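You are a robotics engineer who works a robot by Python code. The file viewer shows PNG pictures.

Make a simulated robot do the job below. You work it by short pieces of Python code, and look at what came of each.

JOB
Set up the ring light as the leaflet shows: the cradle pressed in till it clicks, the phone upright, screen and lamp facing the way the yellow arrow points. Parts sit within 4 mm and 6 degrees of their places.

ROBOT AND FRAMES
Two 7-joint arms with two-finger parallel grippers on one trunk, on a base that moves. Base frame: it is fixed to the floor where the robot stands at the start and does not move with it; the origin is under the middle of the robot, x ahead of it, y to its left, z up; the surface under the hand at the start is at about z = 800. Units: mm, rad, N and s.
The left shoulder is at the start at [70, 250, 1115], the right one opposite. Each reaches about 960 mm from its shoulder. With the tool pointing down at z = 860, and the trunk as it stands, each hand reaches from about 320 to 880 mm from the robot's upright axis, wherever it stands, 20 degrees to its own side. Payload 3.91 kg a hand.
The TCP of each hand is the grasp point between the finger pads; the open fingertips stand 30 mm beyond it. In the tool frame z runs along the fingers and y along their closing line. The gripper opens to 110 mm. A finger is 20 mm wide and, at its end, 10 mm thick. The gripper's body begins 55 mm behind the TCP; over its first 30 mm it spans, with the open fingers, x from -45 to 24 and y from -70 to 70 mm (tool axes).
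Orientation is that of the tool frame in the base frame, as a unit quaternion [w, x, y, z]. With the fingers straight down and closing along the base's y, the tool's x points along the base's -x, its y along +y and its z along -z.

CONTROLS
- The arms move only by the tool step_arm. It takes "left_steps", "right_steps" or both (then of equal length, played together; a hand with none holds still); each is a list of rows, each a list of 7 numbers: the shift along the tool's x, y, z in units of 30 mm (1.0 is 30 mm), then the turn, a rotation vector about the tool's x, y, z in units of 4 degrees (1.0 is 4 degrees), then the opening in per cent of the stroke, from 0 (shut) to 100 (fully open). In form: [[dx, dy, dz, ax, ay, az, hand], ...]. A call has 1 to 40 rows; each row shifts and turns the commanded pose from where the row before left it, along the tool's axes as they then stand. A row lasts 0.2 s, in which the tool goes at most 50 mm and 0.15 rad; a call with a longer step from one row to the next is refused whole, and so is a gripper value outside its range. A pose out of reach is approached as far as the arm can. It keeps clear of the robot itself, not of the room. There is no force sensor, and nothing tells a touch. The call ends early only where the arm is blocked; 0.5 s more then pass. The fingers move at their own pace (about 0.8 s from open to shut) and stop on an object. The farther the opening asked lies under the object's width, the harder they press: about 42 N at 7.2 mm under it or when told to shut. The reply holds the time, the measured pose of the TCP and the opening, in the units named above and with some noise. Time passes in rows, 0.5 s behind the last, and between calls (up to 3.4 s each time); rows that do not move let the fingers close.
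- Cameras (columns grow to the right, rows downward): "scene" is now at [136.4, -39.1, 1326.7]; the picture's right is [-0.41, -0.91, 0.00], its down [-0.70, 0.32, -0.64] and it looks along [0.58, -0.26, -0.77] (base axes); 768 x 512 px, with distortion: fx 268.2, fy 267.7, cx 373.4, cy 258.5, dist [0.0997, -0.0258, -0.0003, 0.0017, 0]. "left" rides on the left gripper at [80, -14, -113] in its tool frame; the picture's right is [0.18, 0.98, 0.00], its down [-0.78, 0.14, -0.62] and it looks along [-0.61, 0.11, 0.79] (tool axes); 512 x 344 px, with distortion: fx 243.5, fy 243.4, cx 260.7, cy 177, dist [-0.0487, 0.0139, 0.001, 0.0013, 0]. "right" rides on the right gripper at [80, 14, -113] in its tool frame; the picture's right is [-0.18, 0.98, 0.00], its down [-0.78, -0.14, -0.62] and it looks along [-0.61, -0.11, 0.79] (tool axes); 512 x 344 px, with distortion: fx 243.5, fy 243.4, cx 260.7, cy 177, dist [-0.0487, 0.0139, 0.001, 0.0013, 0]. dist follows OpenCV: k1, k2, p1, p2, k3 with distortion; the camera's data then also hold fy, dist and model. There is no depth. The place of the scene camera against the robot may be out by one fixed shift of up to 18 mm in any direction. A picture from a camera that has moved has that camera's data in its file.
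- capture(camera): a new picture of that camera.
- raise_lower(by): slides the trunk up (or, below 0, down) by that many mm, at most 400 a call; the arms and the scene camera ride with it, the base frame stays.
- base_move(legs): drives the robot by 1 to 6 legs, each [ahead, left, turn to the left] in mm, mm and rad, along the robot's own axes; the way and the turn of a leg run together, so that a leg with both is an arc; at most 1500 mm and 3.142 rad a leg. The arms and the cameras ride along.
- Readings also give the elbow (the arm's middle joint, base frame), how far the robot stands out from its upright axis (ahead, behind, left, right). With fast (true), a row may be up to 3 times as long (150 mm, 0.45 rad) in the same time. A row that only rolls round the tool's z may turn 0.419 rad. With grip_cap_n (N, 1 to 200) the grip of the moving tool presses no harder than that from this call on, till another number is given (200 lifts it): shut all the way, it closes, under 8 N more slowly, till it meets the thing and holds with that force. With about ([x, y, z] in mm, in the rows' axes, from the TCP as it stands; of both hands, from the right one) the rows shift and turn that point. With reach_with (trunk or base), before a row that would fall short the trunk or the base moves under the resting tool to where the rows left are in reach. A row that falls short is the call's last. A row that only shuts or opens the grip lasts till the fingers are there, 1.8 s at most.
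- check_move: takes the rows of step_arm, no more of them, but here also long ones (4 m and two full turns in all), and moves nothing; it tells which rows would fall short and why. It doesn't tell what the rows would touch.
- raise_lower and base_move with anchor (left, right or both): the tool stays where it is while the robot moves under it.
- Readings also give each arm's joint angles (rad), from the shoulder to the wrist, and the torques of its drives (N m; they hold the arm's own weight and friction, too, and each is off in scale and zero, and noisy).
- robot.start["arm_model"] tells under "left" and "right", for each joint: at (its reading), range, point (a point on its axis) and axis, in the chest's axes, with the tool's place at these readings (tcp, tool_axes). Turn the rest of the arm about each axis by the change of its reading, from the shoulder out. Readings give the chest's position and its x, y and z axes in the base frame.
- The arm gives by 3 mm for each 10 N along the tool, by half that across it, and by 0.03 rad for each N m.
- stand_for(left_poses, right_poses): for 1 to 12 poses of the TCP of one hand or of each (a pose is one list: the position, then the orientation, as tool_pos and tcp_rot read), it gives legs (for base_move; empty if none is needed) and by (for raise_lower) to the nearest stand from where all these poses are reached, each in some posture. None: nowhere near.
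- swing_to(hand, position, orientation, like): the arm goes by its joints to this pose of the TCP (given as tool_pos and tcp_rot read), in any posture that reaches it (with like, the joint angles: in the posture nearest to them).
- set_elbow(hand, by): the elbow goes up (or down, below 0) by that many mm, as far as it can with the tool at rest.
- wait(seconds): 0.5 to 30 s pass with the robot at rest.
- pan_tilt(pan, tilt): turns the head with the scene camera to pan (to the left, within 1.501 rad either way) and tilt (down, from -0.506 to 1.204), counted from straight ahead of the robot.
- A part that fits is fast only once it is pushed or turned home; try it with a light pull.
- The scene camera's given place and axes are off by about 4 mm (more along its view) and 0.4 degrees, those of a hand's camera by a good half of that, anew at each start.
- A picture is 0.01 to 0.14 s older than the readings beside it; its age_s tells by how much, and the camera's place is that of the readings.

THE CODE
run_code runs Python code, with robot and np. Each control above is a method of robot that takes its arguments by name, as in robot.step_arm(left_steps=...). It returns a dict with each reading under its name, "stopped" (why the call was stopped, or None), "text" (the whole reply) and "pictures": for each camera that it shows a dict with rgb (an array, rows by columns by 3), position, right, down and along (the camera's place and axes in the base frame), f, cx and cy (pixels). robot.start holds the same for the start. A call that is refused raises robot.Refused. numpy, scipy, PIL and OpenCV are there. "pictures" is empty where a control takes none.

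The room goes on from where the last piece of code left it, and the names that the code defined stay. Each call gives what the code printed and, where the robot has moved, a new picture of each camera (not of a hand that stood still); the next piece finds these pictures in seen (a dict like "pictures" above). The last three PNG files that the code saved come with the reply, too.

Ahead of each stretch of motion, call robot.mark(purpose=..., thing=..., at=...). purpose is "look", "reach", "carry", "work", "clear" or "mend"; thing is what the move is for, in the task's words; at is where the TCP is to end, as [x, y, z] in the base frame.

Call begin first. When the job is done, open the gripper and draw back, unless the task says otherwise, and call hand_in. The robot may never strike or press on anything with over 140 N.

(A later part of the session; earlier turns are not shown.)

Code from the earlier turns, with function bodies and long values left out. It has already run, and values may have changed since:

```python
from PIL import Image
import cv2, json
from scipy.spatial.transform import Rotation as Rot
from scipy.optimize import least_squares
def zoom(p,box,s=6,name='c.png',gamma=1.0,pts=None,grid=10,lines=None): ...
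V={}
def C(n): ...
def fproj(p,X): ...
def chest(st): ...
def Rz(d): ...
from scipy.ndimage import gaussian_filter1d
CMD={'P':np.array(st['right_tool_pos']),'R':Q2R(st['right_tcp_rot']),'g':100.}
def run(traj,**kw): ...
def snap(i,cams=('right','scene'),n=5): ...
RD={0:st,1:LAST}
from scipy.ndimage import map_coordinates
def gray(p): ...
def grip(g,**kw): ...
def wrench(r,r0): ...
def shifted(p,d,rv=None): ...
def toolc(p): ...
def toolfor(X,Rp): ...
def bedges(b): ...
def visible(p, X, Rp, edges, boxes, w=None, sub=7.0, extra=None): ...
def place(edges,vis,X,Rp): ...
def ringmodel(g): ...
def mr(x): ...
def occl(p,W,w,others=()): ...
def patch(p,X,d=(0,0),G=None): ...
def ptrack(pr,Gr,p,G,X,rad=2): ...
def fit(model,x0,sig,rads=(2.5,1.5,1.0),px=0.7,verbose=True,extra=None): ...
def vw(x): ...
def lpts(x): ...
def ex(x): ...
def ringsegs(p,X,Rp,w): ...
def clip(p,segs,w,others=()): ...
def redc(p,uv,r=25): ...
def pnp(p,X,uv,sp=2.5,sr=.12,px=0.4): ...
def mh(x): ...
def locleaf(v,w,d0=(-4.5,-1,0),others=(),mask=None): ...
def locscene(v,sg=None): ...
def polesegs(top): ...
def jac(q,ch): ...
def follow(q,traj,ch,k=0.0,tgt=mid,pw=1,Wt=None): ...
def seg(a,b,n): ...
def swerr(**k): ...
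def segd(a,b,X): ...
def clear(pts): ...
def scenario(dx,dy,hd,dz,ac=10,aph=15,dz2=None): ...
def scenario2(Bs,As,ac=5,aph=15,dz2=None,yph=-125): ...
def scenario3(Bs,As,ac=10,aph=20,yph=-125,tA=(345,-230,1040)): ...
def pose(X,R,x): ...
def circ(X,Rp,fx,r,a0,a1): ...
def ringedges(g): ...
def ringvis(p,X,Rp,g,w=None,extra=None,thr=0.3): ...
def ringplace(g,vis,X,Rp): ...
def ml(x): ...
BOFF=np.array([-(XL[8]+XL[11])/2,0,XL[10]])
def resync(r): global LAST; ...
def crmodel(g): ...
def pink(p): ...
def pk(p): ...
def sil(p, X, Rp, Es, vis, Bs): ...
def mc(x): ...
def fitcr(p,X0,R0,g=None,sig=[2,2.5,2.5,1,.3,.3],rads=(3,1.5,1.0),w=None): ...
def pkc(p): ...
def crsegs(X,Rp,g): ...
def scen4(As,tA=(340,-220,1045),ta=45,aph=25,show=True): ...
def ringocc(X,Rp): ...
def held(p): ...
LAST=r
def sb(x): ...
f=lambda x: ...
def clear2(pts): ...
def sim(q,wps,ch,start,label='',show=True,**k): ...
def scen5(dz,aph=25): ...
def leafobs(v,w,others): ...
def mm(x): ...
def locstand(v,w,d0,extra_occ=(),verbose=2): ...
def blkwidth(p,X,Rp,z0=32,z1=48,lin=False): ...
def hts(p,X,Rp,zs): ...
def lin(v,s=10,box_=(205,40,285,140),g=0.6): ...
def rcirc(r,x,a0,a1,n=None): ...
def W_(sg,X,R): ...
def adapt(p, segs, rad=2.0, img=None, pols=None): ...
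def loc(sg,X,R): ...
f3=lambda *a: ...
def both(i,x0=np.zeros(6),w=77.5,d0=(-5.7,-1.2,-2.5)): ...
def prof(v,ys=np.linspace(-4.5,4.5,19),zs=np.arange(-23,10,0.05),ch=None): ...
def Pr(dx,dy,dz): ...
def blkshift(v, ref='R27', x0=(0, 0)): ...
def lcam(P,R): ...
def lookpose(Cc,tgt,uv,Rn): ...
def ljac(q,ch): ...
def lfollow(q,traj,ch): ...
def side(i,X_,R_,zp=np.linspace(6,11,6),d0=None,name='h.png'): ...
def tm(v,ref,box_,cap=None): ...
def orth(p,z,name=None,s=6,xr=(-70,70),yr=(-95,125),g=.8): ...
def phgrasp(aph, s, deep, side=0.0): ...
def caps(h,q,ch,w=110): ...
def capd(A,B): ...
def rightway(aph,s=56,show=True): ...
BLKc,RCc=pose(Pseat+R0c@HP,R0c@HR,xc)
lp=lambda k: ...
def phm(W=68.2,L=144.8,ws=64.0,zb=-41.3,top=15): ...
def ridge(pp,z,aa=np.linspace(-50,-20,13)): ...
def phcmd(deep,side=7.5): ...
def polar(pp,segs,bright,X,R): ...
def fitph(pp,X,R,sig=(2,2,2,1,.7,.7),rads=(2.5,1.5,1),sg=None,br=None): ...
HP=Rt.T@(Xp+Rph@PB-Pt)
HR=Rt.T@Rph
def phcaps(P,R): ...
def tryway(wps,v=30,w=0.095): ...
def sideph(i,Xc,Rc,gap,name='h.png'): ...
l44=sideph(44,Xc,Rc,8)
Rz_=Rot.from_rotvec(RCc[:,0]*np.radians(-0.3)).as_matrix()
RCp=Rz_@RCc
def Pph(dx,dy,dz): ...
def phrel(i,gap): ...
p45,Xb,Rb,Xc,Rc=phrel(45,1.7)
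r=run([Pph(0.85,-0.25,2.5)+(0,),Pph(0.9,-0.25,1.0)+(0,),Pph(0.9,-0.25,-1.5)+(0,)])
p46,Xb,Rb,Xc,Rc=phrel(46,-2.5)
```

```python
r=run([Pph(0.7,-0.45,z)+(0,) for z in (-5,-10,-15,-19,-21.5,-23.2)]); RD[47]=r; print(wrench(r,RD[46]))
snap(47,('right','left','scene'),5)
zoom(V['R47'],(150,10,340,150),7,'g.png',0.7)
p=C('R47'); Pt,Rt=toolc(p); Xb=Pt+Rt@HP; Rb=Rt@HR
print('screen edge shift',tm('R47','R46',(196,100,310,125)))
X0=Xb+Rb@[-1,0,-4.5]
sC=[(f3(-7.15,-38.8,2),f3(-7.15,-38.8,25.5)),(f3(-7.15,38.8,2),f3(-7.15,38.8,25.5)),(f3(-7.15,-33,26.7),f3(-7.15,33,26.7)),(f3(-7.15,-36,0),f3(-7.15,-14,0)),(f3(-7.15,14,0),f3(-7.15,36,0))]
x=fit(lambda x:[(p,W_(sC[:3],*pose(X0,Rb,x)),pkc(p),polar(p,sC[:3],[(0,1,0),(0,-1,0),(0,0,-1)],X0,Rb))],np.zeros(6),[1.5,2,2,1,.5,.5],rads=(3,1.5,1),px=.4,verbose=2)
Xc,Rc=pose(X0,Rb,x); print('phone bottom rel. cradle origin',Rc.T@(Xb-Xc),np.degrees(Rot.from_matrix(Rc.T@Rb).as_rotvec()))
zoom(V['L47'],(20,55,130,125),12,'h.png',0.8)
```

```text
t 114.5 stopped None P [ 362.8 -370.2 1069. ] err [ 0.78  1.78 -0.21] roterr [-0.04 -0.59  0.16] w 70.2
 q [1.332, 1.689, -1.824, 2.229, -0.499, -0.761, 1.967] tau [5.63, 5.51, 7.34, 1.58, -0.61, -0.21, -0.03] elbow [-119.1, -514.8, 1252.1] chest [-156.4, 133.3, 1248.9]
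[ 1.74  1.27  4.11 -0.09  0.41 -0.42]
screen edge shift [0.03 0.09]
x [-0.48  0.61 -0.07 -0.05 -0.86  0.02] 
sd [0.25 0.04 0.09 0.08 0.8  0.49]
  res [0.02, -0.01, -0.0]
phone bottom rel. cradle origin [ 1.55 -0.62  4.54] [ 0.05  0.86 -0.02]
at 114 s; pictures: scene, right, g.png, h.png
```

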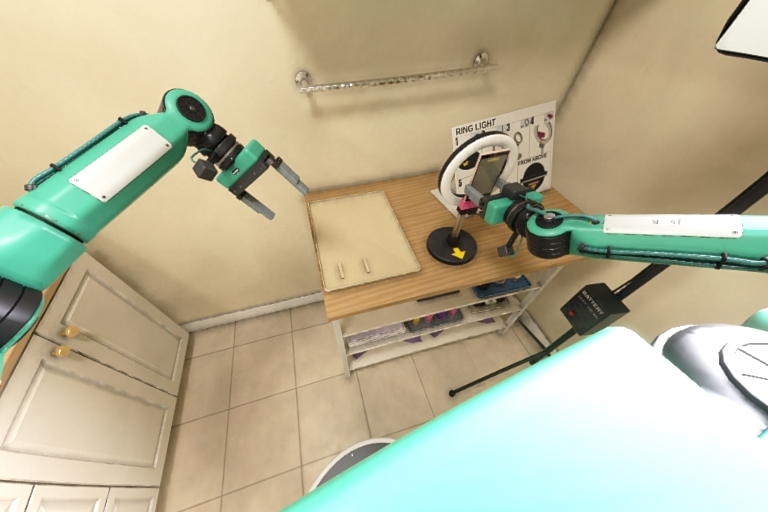

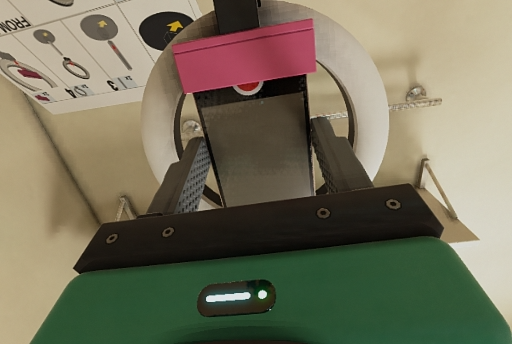

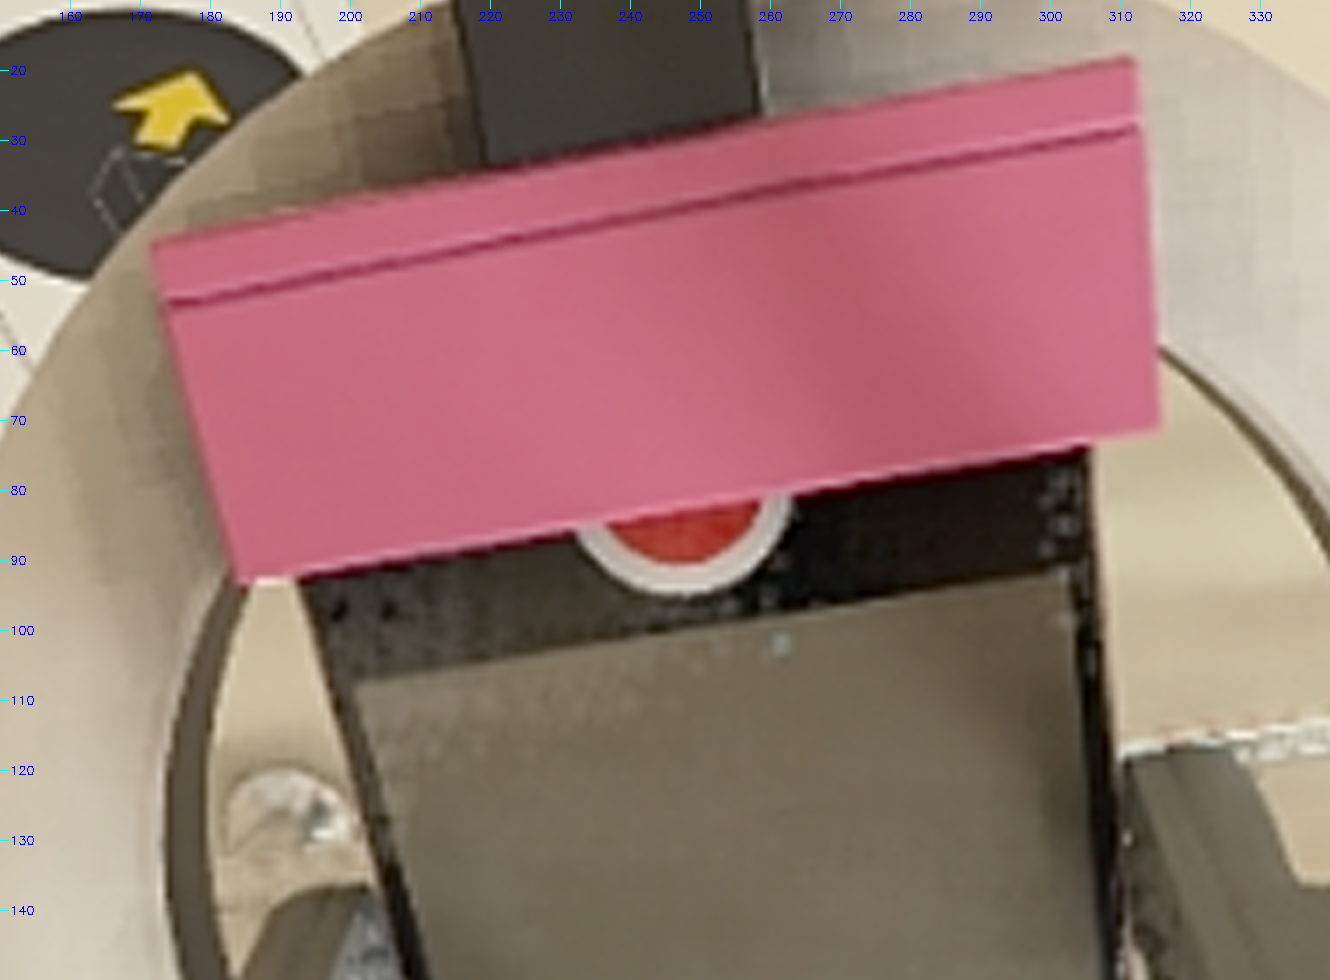

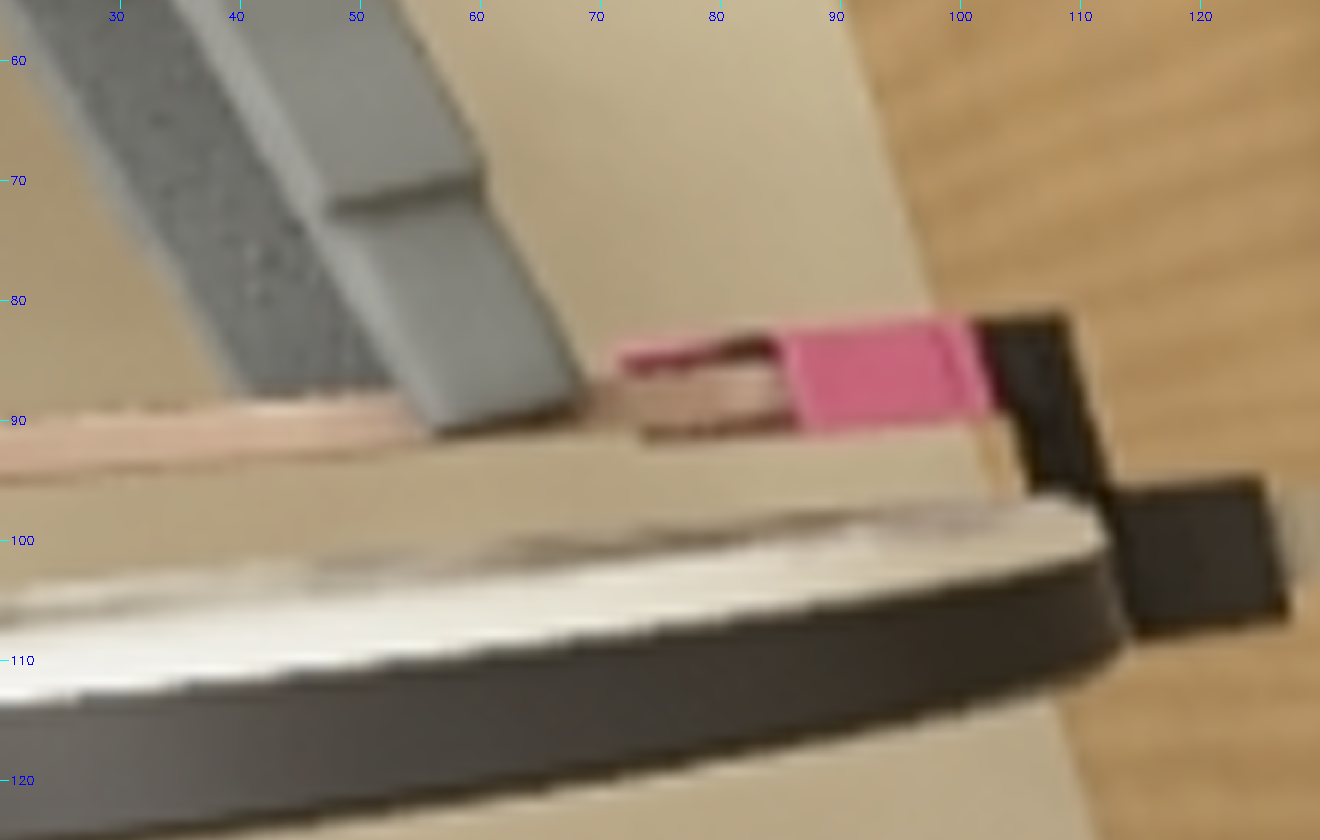

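```python
def lean(v,ref='L44'):
    out={}
    for nm,b in (('base',(170,55,205,125)),('hub',(116,91,131,111)),('ring lo',(92,104,112,119)),('ring mid',(45,110,75,124)),('ring hi',(4,112,25,130)),('cradle',(88,78,108,93))):
        G0=gray(V[ref]); G=gray(V[v]); x0,y0,x1,y1=b; yy,xx=np.mgrid[y0:y1,x0:x1]; t=G0[y0:y1,x0:x1].ravel()
        two=nm in('base','hub','cradle')
        def res(z): return np.r_[map_coordinates(G,[yy.ravel()+z[1],xx.ravel()+z[0]],order=3)*z[2]+z[3]-t, 0 if two else 300*(z[0]-out['hub'][0])]
        out[nm]=least_squares(res,[0.05,0.05,1,0],loss='soft_l1',f_scale=3).x[:2]
    l=l44; s=''
    for nm,Xl in (('hub',(0,13,14)),('cradle',(-33.8,39,63)),('ring lo',(8,45,45)),('ring mid',(8,90,95)),('ring hi',(8,95,150))):
        Xw=Xc44+Rc44@(np.array(Xl)-BOFF); u=fproj(l,[Xw,Xw+Rc44[:,0],Xw+Rc44[:,2]]); J=np.c_[u[1]-u[0],u[2]-u[0]]
        s+=' %s(%d,%d) dx %.2f dz %.2f |'%((nm,)+tuple(u[0].round())+tuple(np.linalg.solve(J,out[nm]-out['base'])))
    print(v,'base px',out['base'],s)
_,_,_,Xc44,Rc44=phrel(44,8)
for v in ('L45','L46','L47'): lean(v)
zoom(V['L47'],(0,40,230,150),6,'h.png',0.8)
```

```text
dot shift [-0.03  0.01]
x [-0.24 -0.15  0.39 -0.49 -0.04  0.02] 
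sd [0.25 0.07 0.05 0.09 0.3  0.5 ]
  res [-0.0, 0.01, -0.03]
phone bottom rel. cradle top [ 0.27 -0.14  7.6 ] [ 0.49  0.04 -0.02]
L45 base px [-0.03  0.03]  hub(120,101) dx -0.01 dz -0.06 | cradle(94,86) dx -0.05 dz -0.03 | ring lo(112,108) dx -0.05 dz -0.06 | ring mid(93,114) dx -0.05 dz -0.05 | ring hi(55,121) dx -0.05 dz -0.05 |
L46 base px [-0.02  0.01]  hub(120,101) dx -0.04 dz -0.06 | cradle(94,86) dx -0.05 dz -0.03 | ring lo(112,108) dx -0.03 dz -0.05 | ring mid(93,114) dx -0.03 dz -0.04 | ring hi(55,121) dx -0.04 dz -0.04 |
L47 base px [0.01 0.06]  hub(120,101) dx 0.72 dz -0.24 | cradle(94,86) dx 0.08 dz -1.20 | ring lo(112,108) dx -0.91 dz -0.67 | ring mid(93,114) dx -2.59 dz -1.18 | ring hi(55,121) dx -3.57 dz -1.47 |
at 114 s; pictures: h.png
```

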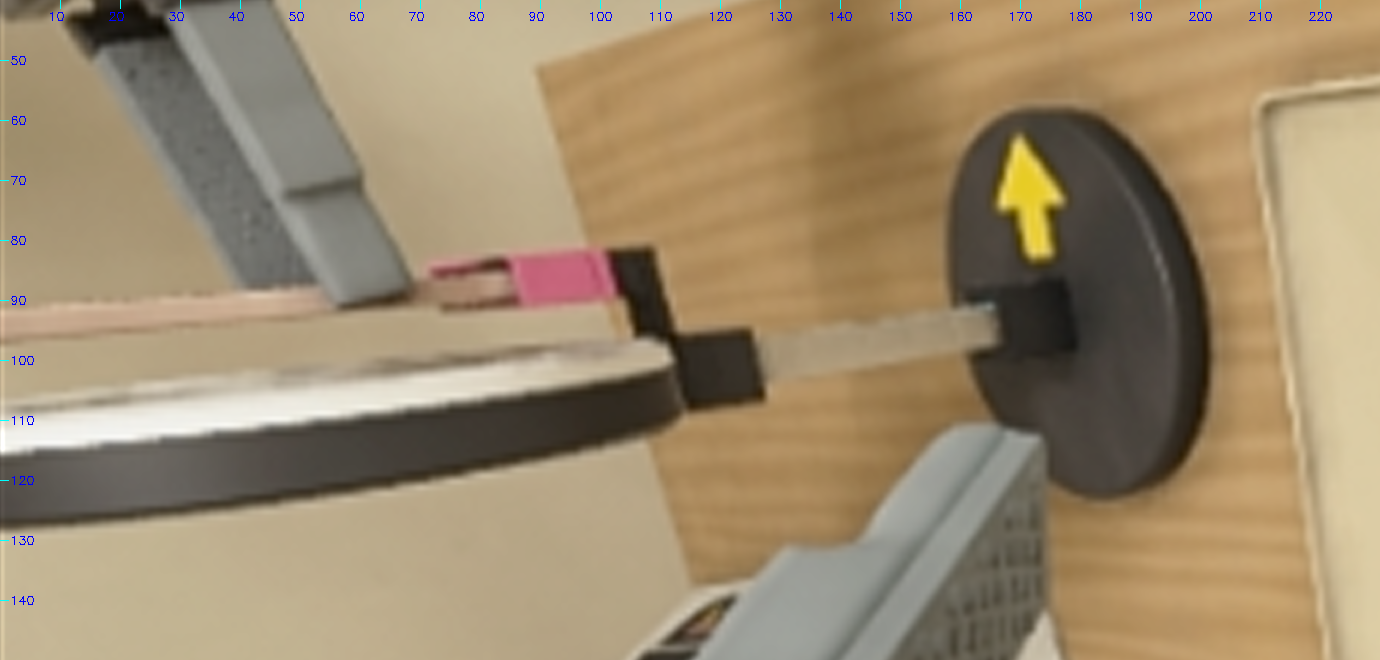

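```python
def Pl_(f):
    Rq=Rot.from_rotvec(RCc[:,1]*np.radians(-1.4*f)).as_matrix()@RCp
    return toolfor(BLKc+RCc@[0.7-2.8*f,-0.45,26.7-23.2],Rq)
robot.mark(purpose='carry',thing='phone',at=[float(x) for x in Pl_(1)[0]])
r=run([Pl_(f)+(0,) for f in (0.3,0.7,1.0)]); RD[48]=r; print(wrench(r,RD[46]))
snap(48,('right','left'),5); lean('L48')
print('screen edge shift',tm('R48','R46',(196,100,310,125)))
zoom(V['L48'],(0,40,230,150),6,'h.png',0.8)
```

```text
t 115.3 stopped None P [ 357.1 -371.5 1067.4] err [-0.6  -0.2  -1.01] roterr [ 0.03 -0.01  0.09] w 70.2
 q [1.326, 1.695, -1.836, 2.236, -0.541, -0.775, 1.997] tau [5.73, 5.73, 8.2, 1.86, -0.59, -0.35, -0.07] elbow [-121.8, -518.0, 1248.6] chest [-156.3, 133.2, 1248.8]
[ 2.18  0.63  1.64 -0.03 -0.17 -0.14]
L48 base px [-0.04  0.07]  hub(120,101) dx -1.96 dz -0.16 | cradle(94,86) dx -3.11 dz -1.59 | ring lo(112,108) dx -5.72 dz -1.30 | ring mid(93,114) dx -8.19 dz -2.21 | ring hi(55,121) dx 17.50 dz 6.11 |
screen edge shift [0.01 0.09]
at 115 s; pictures: scene, right, h.png
```

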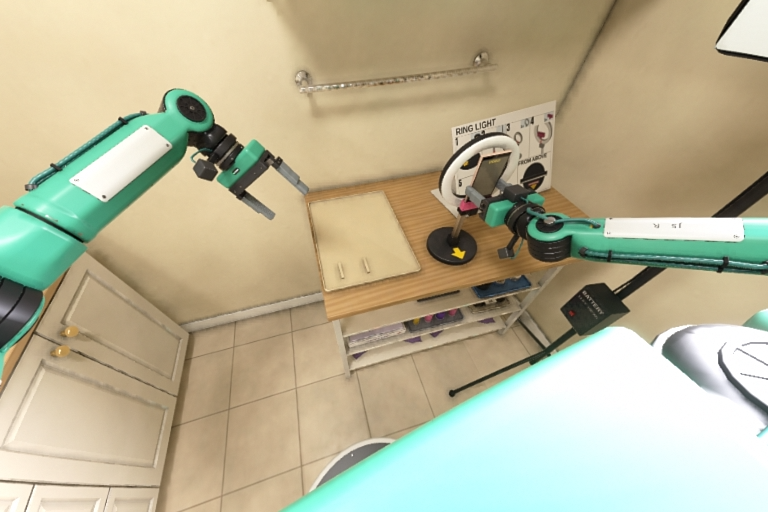

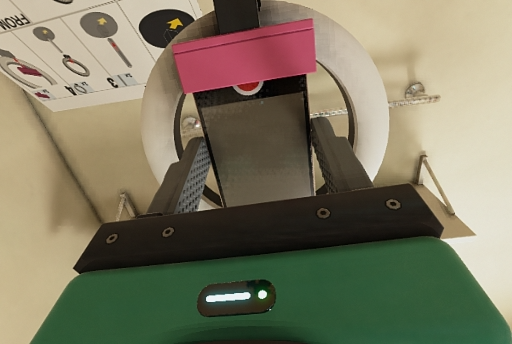

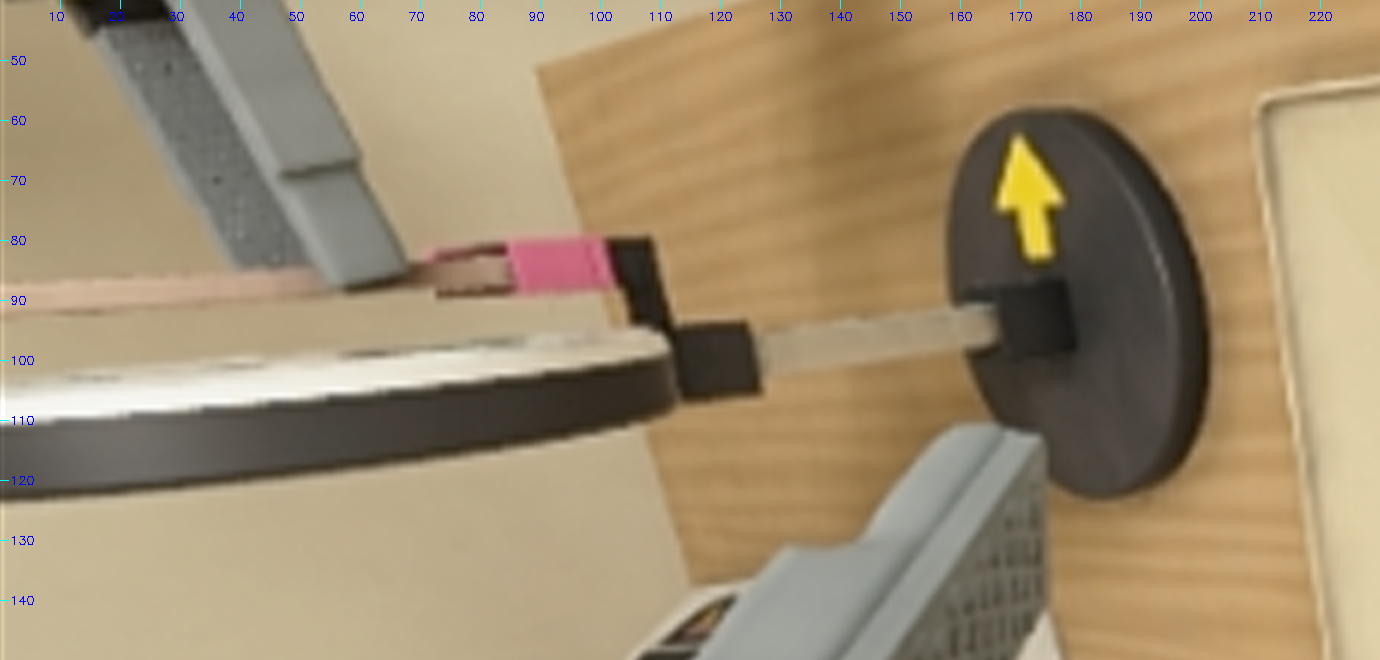

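```python
robot.mark(purpose='clear',thing='phone',at=[float(x) for x in CMD['P']+RCc@[-85,0,0]])
r=run([(CMD['P'],CMD['R'],67),(CMD['P'],CMD['R'],86)]); RD[49]=r
snap(49,('right','left','scene'),5); lean('L49')
zoom(V['L49'],(0,40,230,150),6,'h.png',0.8)
zoom(V['R49'],(150,10,350,215),6,'g.png',0.7)
```

```text
t 116.1 stopped None P [ 357.9 -371.4 1067.9] err [ 0.2  -0.1  -0.51] roterr [ 0.11 -0.1   0.17] w 94.4
 q [1.325, 1.695, -1.836, 2.236, -0.541, -0.775, 1.998] tau [6.52, 6.17, 8.4, 2.3, -0.81, -0.45, 0.0] elbow [-117.7, -515.3, 1249.0] chest [-156.2, 133.1, 1248.8]
L49 base px [0.01 0.03]  hub(120,101) dx -2.43 dz -0.22 | cradle(94,86) dx -3.78 dz -1.99 | ring lo(112,108) dx -6.35 dz -1.41 | ring mid(93,114) dx 10.55 dz 3.60 | ring hi(55,121) dx 19.13 dz 6.70 |
at 116 s; pictures: scene, right, h.png, g.png
```

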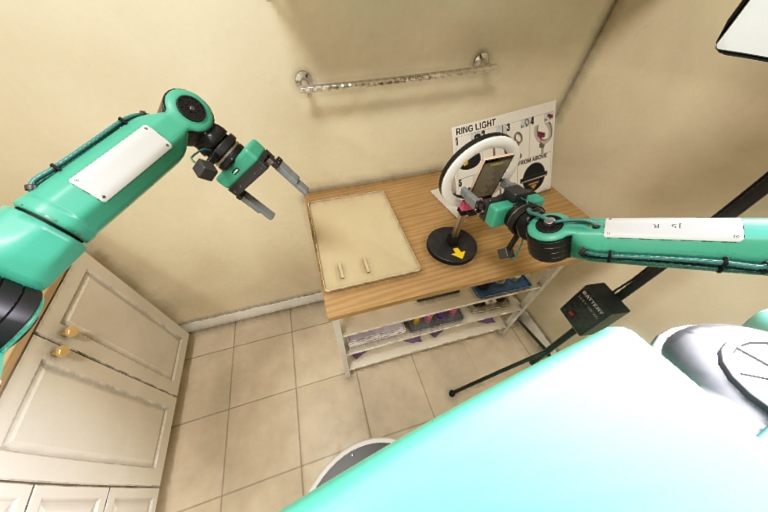

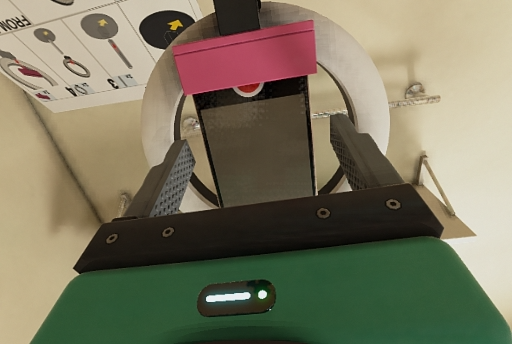

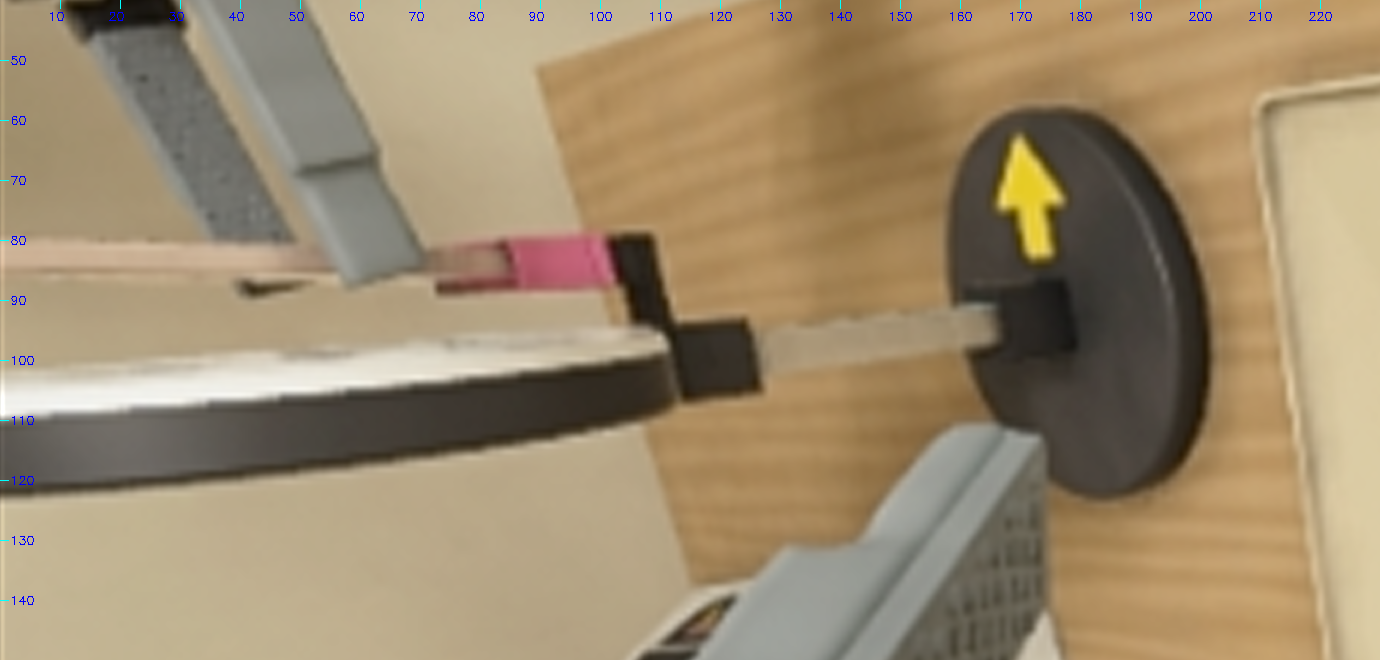

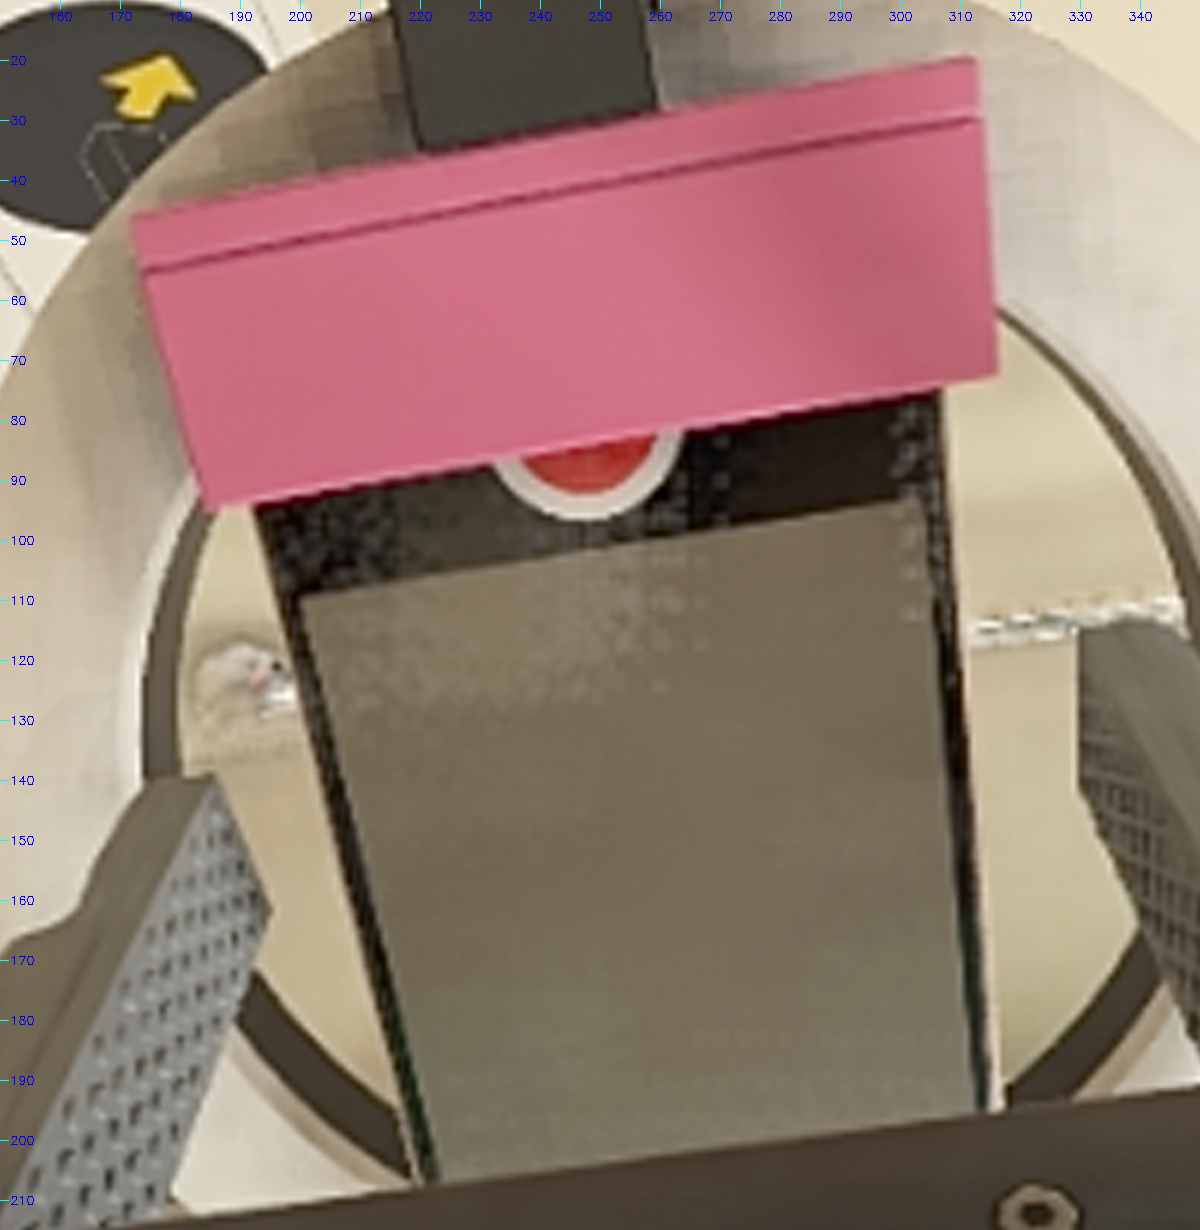

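```python
def lineprof(v,y,zs,xr,ch='gray',X=None,R=None):
    l=dict(l44); l['rgb']=V[v]['rgb']; G=gray(l) if ch=='gray' else pkc(l)
    xs=np.arange(xr[0],xr[1],.1); out=[]
    for z in zs:
        Q=np.array([[Xc44+Rc44@[x,y,z+dz] for dz in np.linspace(-3,3,5)] for x in xs]); u=fproj(l,Q.reshape(-1,3))
        out.append(map_coordinates(G,[u[:,1],u[:,0]],order=3).reshape(len(xs),-1).mean(1))
    return xs,np.array(out)
def phlean(v,zs=(34,100,106,112,118,124,130,136)):
    xs,g=lineprof(v,35.2,zs[1:],(-32,10),'c'); c=[]
    for row in g:
        k=row.argmax(); m=(np.abs(xs-xs[k])<8); w=np.clip(row-np.percentile(row,25)-0.3*(row.max()-np.percentile(row,25)),0,None)*m; c.append((xs*w).sum()/w.sum())
    xs,g=lineprof(v,38.8,(8,18),(-20,14),'c'); w=np.clip(g-0.5*g.max(1)[:,None],0,None); cc=(xs*w).sum(1)/w.sum(1)
    # ring: white/black border along its left side
    zr=np.array([40,60,80,100,120]); yr=np.sqrt(97**2-(zr-78.35)**2); e=[]
    for z,y in zip(zr,yr):
        xs,g=lineprof(v,y,[z],(8,50)); e.append(xs[np.argmin(np.gradient(g[0]))])
    return np.array(zs[1:]),np.array(c),cc,zr,np.array(e)
ref=phlean('L44')
for v in ('L44','L47','L48','L49'):
    z,c,cc,zr,e=phlean(v); kr=np.polyfit(zr,e-ref[4],1)
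    print(v,'phone x at z',dict(zip(z.tolist(),c.round(1).tolist())),'cradle',cc.round(2),'ring lean',round(np.degrees(kr[0]),2),(e-ref[4]).round(1))
print('cradle frame at L44 (tilt deg)',np.degrees(Rot.from_matrix(Rz(-9).T@Rc44).as_rotvec()))
```

```text
L44 phone x at z {100: 4.4, 106: -0.6, 112: -1.2, 118: -1.3, 124: -1.9, 130: -1.9, 136: -1.8} cradle [-0.06 -0.01] ring lean 0.0 [0. 0. 0. 0. 0.]
L47 phone x at z {100: -1.6, 106: -1.7, 112: -1.8, 118: -2.0, 124: -2.2, 130: -2.6, 136: -2.3} cradle [-0.31 -0.33] ring lean -1.66 [-0.8 -1.4 -2.  -2.6 -3.1]
L48 phone x at z {100: -6.7, 106: -7.1, 112: -7.4, 118: -7.5, 124: -7.9, 130: -8.3, 136: -7.5} cradle [-3.92 -4.38] ring lean -2.58 [-5.4 -6.  -7.2 -8.  -8.9]
L49 phone x at z {100: -14.0, 106: -14.7, 112: -15.6, 118: -16.4, 124: -17.3, 130: -17.4, 136: -15.8} cradle [-4.59 -5.01] ring lean -2.98 [ -5.9  -7.   -7.8  -9.2 -10. ]
cradle frame at L44 (tilt deg) [-0.04 -0.37 -0.08]
at 116 s; pictures: none, as the robot has not moved
```

```python
robot.mark(purpose='mend',thing='phone',at=[float(x) for x in CMD['P']])
r=grip(0); RD[50]=r; print(wrench(r,RD[49]))
snap(50,('right','left'),5)
def state(v):
    l=dict(l44); l['rgb']=V[v]['rgb']
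    def edge(vv,y,z,xr,sgn,ch='gray'):
        xs,g=lineprof(vv,y,[z],xr,ch); d=gaussian_filter1d(np.gradient(g[0]),3)*sgn; return xs[np.argmax(d)]
    zr=np.array([30,45,60,75,90,105,120]); yr=np.sqrt(97**2-(zr-78.35)**2)
    e=np.array([edge(v,y,z,(10,56),-1)-edge('L44',y,z,(10,56),-1) for y,z in zip(yr,zr)]); kr=np.polyfit(zr,e,1)
    hub=np.mean([edge(v,13,z,(14,30),-1)-edge('L44',13,z,(14,30),-1)+edge(v,13,z,(38,56),1)-edge('L44',13,z,(38,56),1) for z in (-44,-38)])/2
    zp=np.array([-62,-72,-82,-92,-102,-112,-122,-132]); ep=np.array([edge(v,9,z,(16,33),0+1,'c')*0 for z in zp])
    xs,g=lineprof(v,38.8,(8,18),(-20,20),'c'); w=np.clip(g-0.5*g.max(1)[:,None],0,None); cc=(xs*w).sum(1)/w.sum(1)
    zs=(106,112,118,124,130); xs,g=lineprof(v,35.2,zs,(-32,28),'c'); c=[]
    for row in g:
        k=row.argmax(); m=(np.abs(xs-xs[k])<8); w=np.clip(row-np.percentile(row,25)-0.3*(row.max()-np.percentile(row,25)),0,None)*m; c.append((xs*w).sum()/w.sum())
    print(v,'base px',tm(v,'L44',(170,55,205,125)),'hub dx %.2f cradle dx %.2f ring lean %.2f ring centre dx %.2f phone x(118) %.1f'%(hub,cc.mean(),np.degrees(kr[0]),np.polyval(kr,78.35),np.mean(c)))
for v in ('L44','L47','L48','L49','L50'): state(v)
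zoom(V['L50'],(0,40,230,150),6,'h.png',0.8)
```

```text
t 117.2 stopped None P [ 358.4 -371.2 1068.2] err [ 0.7   0.1  -0.21] roterr [ 0.08 -0.34  0.01] w 70.5
 q [1.323, 1.691, -1.838, 2.234, -0.55, -0.78, 2.005] tau [5.8, 5.5, 7.84, 2.25, -0.62, -0.28, -0.03] elbow [-118.5, -515.4, 1251.0] chest [-156.3, 133.2, 1248.9]
[-1.32 -0.91  1.72  0.07 -0.08  0.2 ]
L44 base px [ 0. -0.] hub dx 0.00 cradle dx -0.03 ring lean 0.00 ring centre dx 0.00 phone x(118) -1.4
L47 base px [0.01 0.06] hub dx 0.98 cradle dx -0.32 ring lean -1.56 ring centre dx -1.96 phone x(118) -2.1
L48 base px [-0.04  0.07] hub dx -1.65 cradle dx -4.15 ring lean -2.63 ring centre dx -6.98 phone x(118) -7.6
L49 base px [0.01 0.03] hub dx -2.20 cradle dx -4.80 ring lean -2.65 ring centre dx -7.95 phone x(118) -16.3
L50 base px [-0.01  0.05] hub dx -2.00 cradle dx -4.81 ring lean -2.81 ring centre dx -8.04 phone x(118) -16.2
at 117 s; pictures: scene, right, h.png
```

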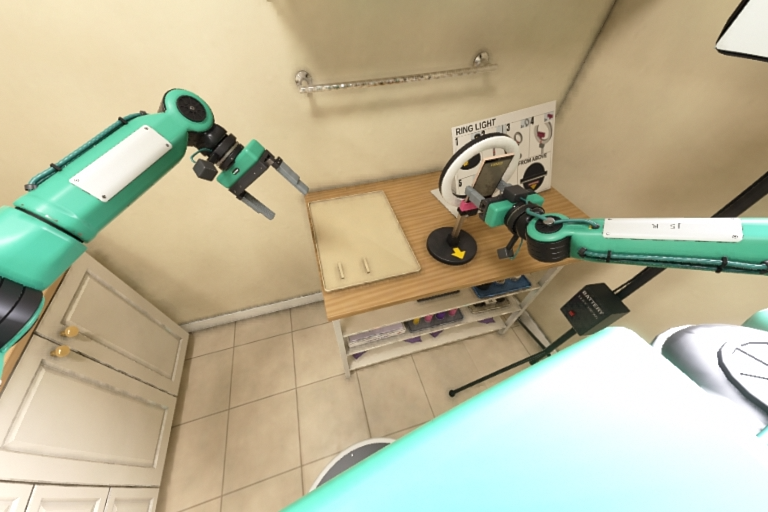

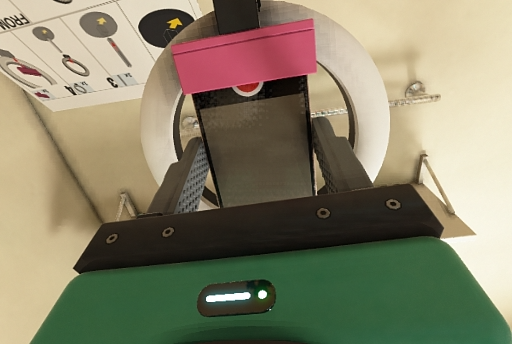

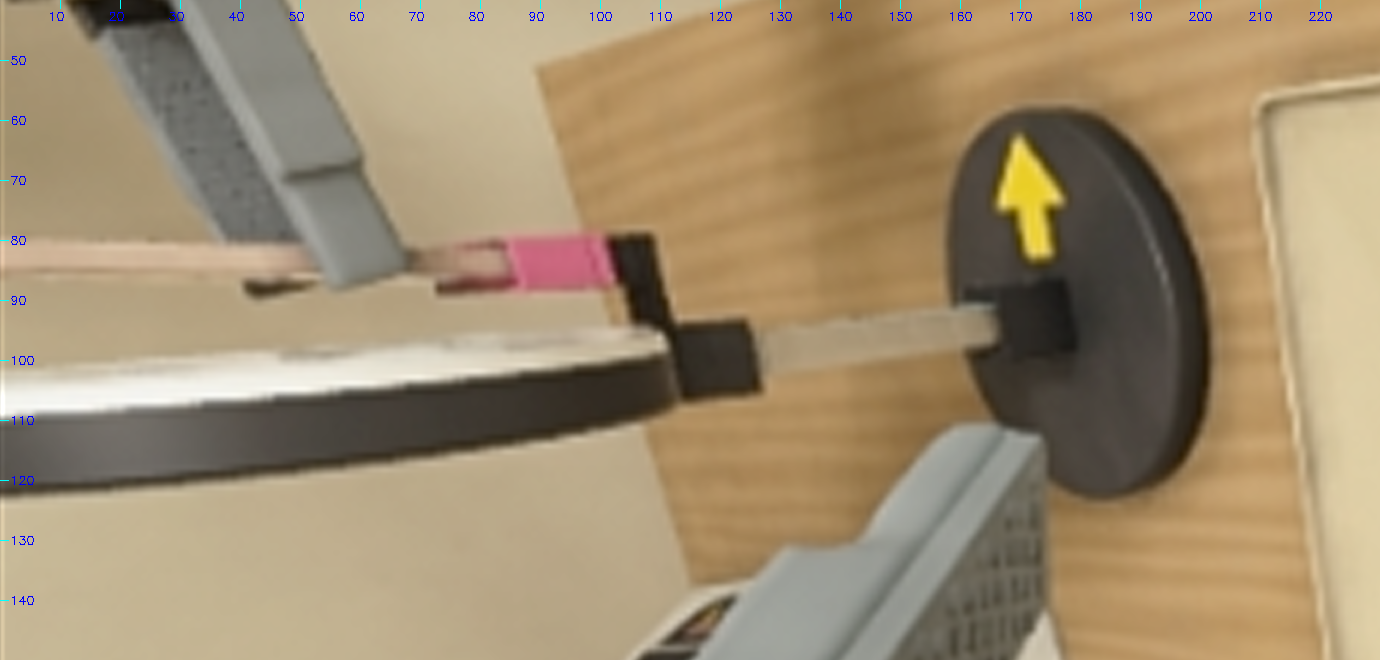

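```python
Pq,Rq0=CMD['P'].copy(),CMD['R'].copy(); PIV=BLKc+RCc@[-2.7,-0.45,3.3]
def Pm(dx,dz,da,dy=0.):
    Q=Rot.from_rotvec(RCc[:,1]*np.radians(da)).as_matrix(); return PIV+RCc@[dx,dy,dz]+Q@(Pq-PIV),Q@Rq0
fs=[0.06,0.2,0.38,0.56,0.72,0.86,0.95,1.0]
tj=[Pm(9.5*f,5.1*f+0.6*min(1,4*f)*(1-f),11.3*f)+(0,) for f in fs]
o=follow(LAST['right_joint angles'],tj,chest(LAST)); print('elbow',o[-1][1][3],'lamp',clear2(o[-1][1]),o[-1][0])
robot.mark(purpose='mend',thing='phone',at=[float(x) for x in Pm(3.2,2.0,5.6)[0]])
r=run(tj); RD[51]=r; print(wrench(r,RD[49]))
snap(51,('right','left'),5); state('L51')
print('in hand',tm('R51','R50',(196,103,310,125)))
zoom(V['L51'],(0,40,230,150),6,'h.png',0.8)
```

```text
elbow [-108.39 -514.97 1251.15] lamp 79.51239652995972 [ 1.34  1.67 -1.69  2.19  0.   -0.67  1.59]
t 119.3 stopped None P [ 379.4 -374.5 1077.1] err [-0.7   0.32 -1.63] roterr [ 0.28 -0.19  0.15] w 70.5
 q [1.333, 1.677, -1.679, 2.208, -0.017, -0.679, 1.604] tau [9.28, 5.52, 10.43, 1.39, -0.97, -0.19, -0.02] elbow [-110.3, -514.7, 1249.3] chest [-155.9, 132.9, 1248.8]
[-5.4   1.83 -4.65 -0.35 -0.8  -0.41]
L51 base px [-0.02  0.03] hub dx 2.80 cradle dx 4.94 ring lean 2.07 ring centre dx 7.82 phone x(118) 14.3
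in hand [ 0.03 -0.09]
at 119 s; pictures: scene, right, h.png
```

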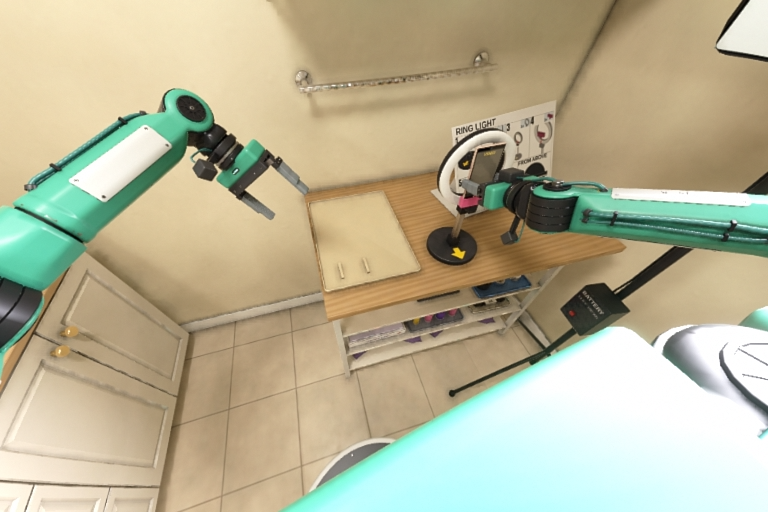

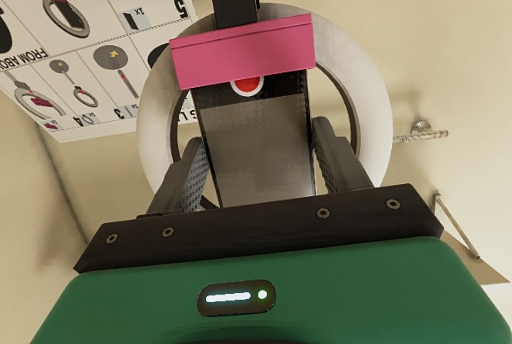

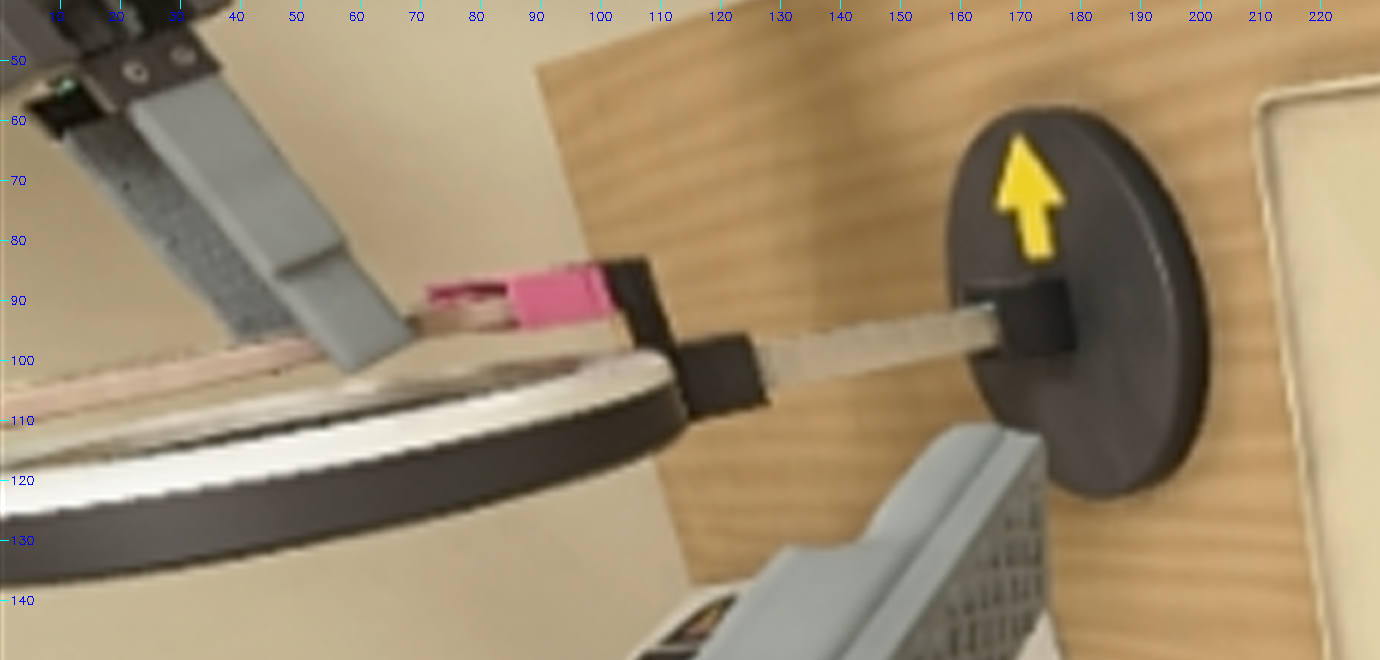

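```python
A=np.array([11.1,5.3,12.3]); Bv=np.array([3.6,3.0,5.6])
tj=[Pm(10.4,5.2,11.9)+(0,),Pm(*A)+(0,),Pm(*A)+(0,)]+[Pm(*(A+(Bv-A)*f))+(0,) for f in (0.12,0.35,0.6,0.82,0.95,1.0)]
r=run(tj); RD[52]=r; print(wrench(r,RD[49]))
snap(52,('right','left'),6); state('L52')
print('in hand',tm('R52','R50',(196,103,310,125)))
print('cradle seam px vs seated',tm('R52','R50',(165,38,215,62)),tm('R52','R50',(280,12,322,40)))
zoom(V['L52'],(30,65,135,125),13,'h.png',0.8)
zoom(V['R52'],(150,10,350,150),6,'g.png',0.7)
```

```text
t 121.3 stopped None P [ 367.7 -372.3 1073.3] err [ 0.12  0.55 -1.02] roterr [-0.01 -0.06  0.08] w 70.5
 q [1.319, 1.693, -1.745, 2.231, -0.286, -0.71, 1.806] tau [7.51, 6.19, 9.4, 2.28, -1.04, -0.45, 0.03] elbow [-121.3, -513.1, 1252.6] chest [-155.8, 132.9, 1248.8]
[-0.63  0.48 -1.85 -0.08  0.01 -0.16]
L52 base px [-0.08 -0.04] hub dx -0.25 cradle dx -0.18 ring lean -0.01 ring centre dx 0.01 phone x(118) -1.5
in hand [-0.04 -0.09]
cradle seam px vs seated [ 0.06 -0.78] [-0.29  0.19]
at 121 s; pictures: scene, right, h.png, g.png
```

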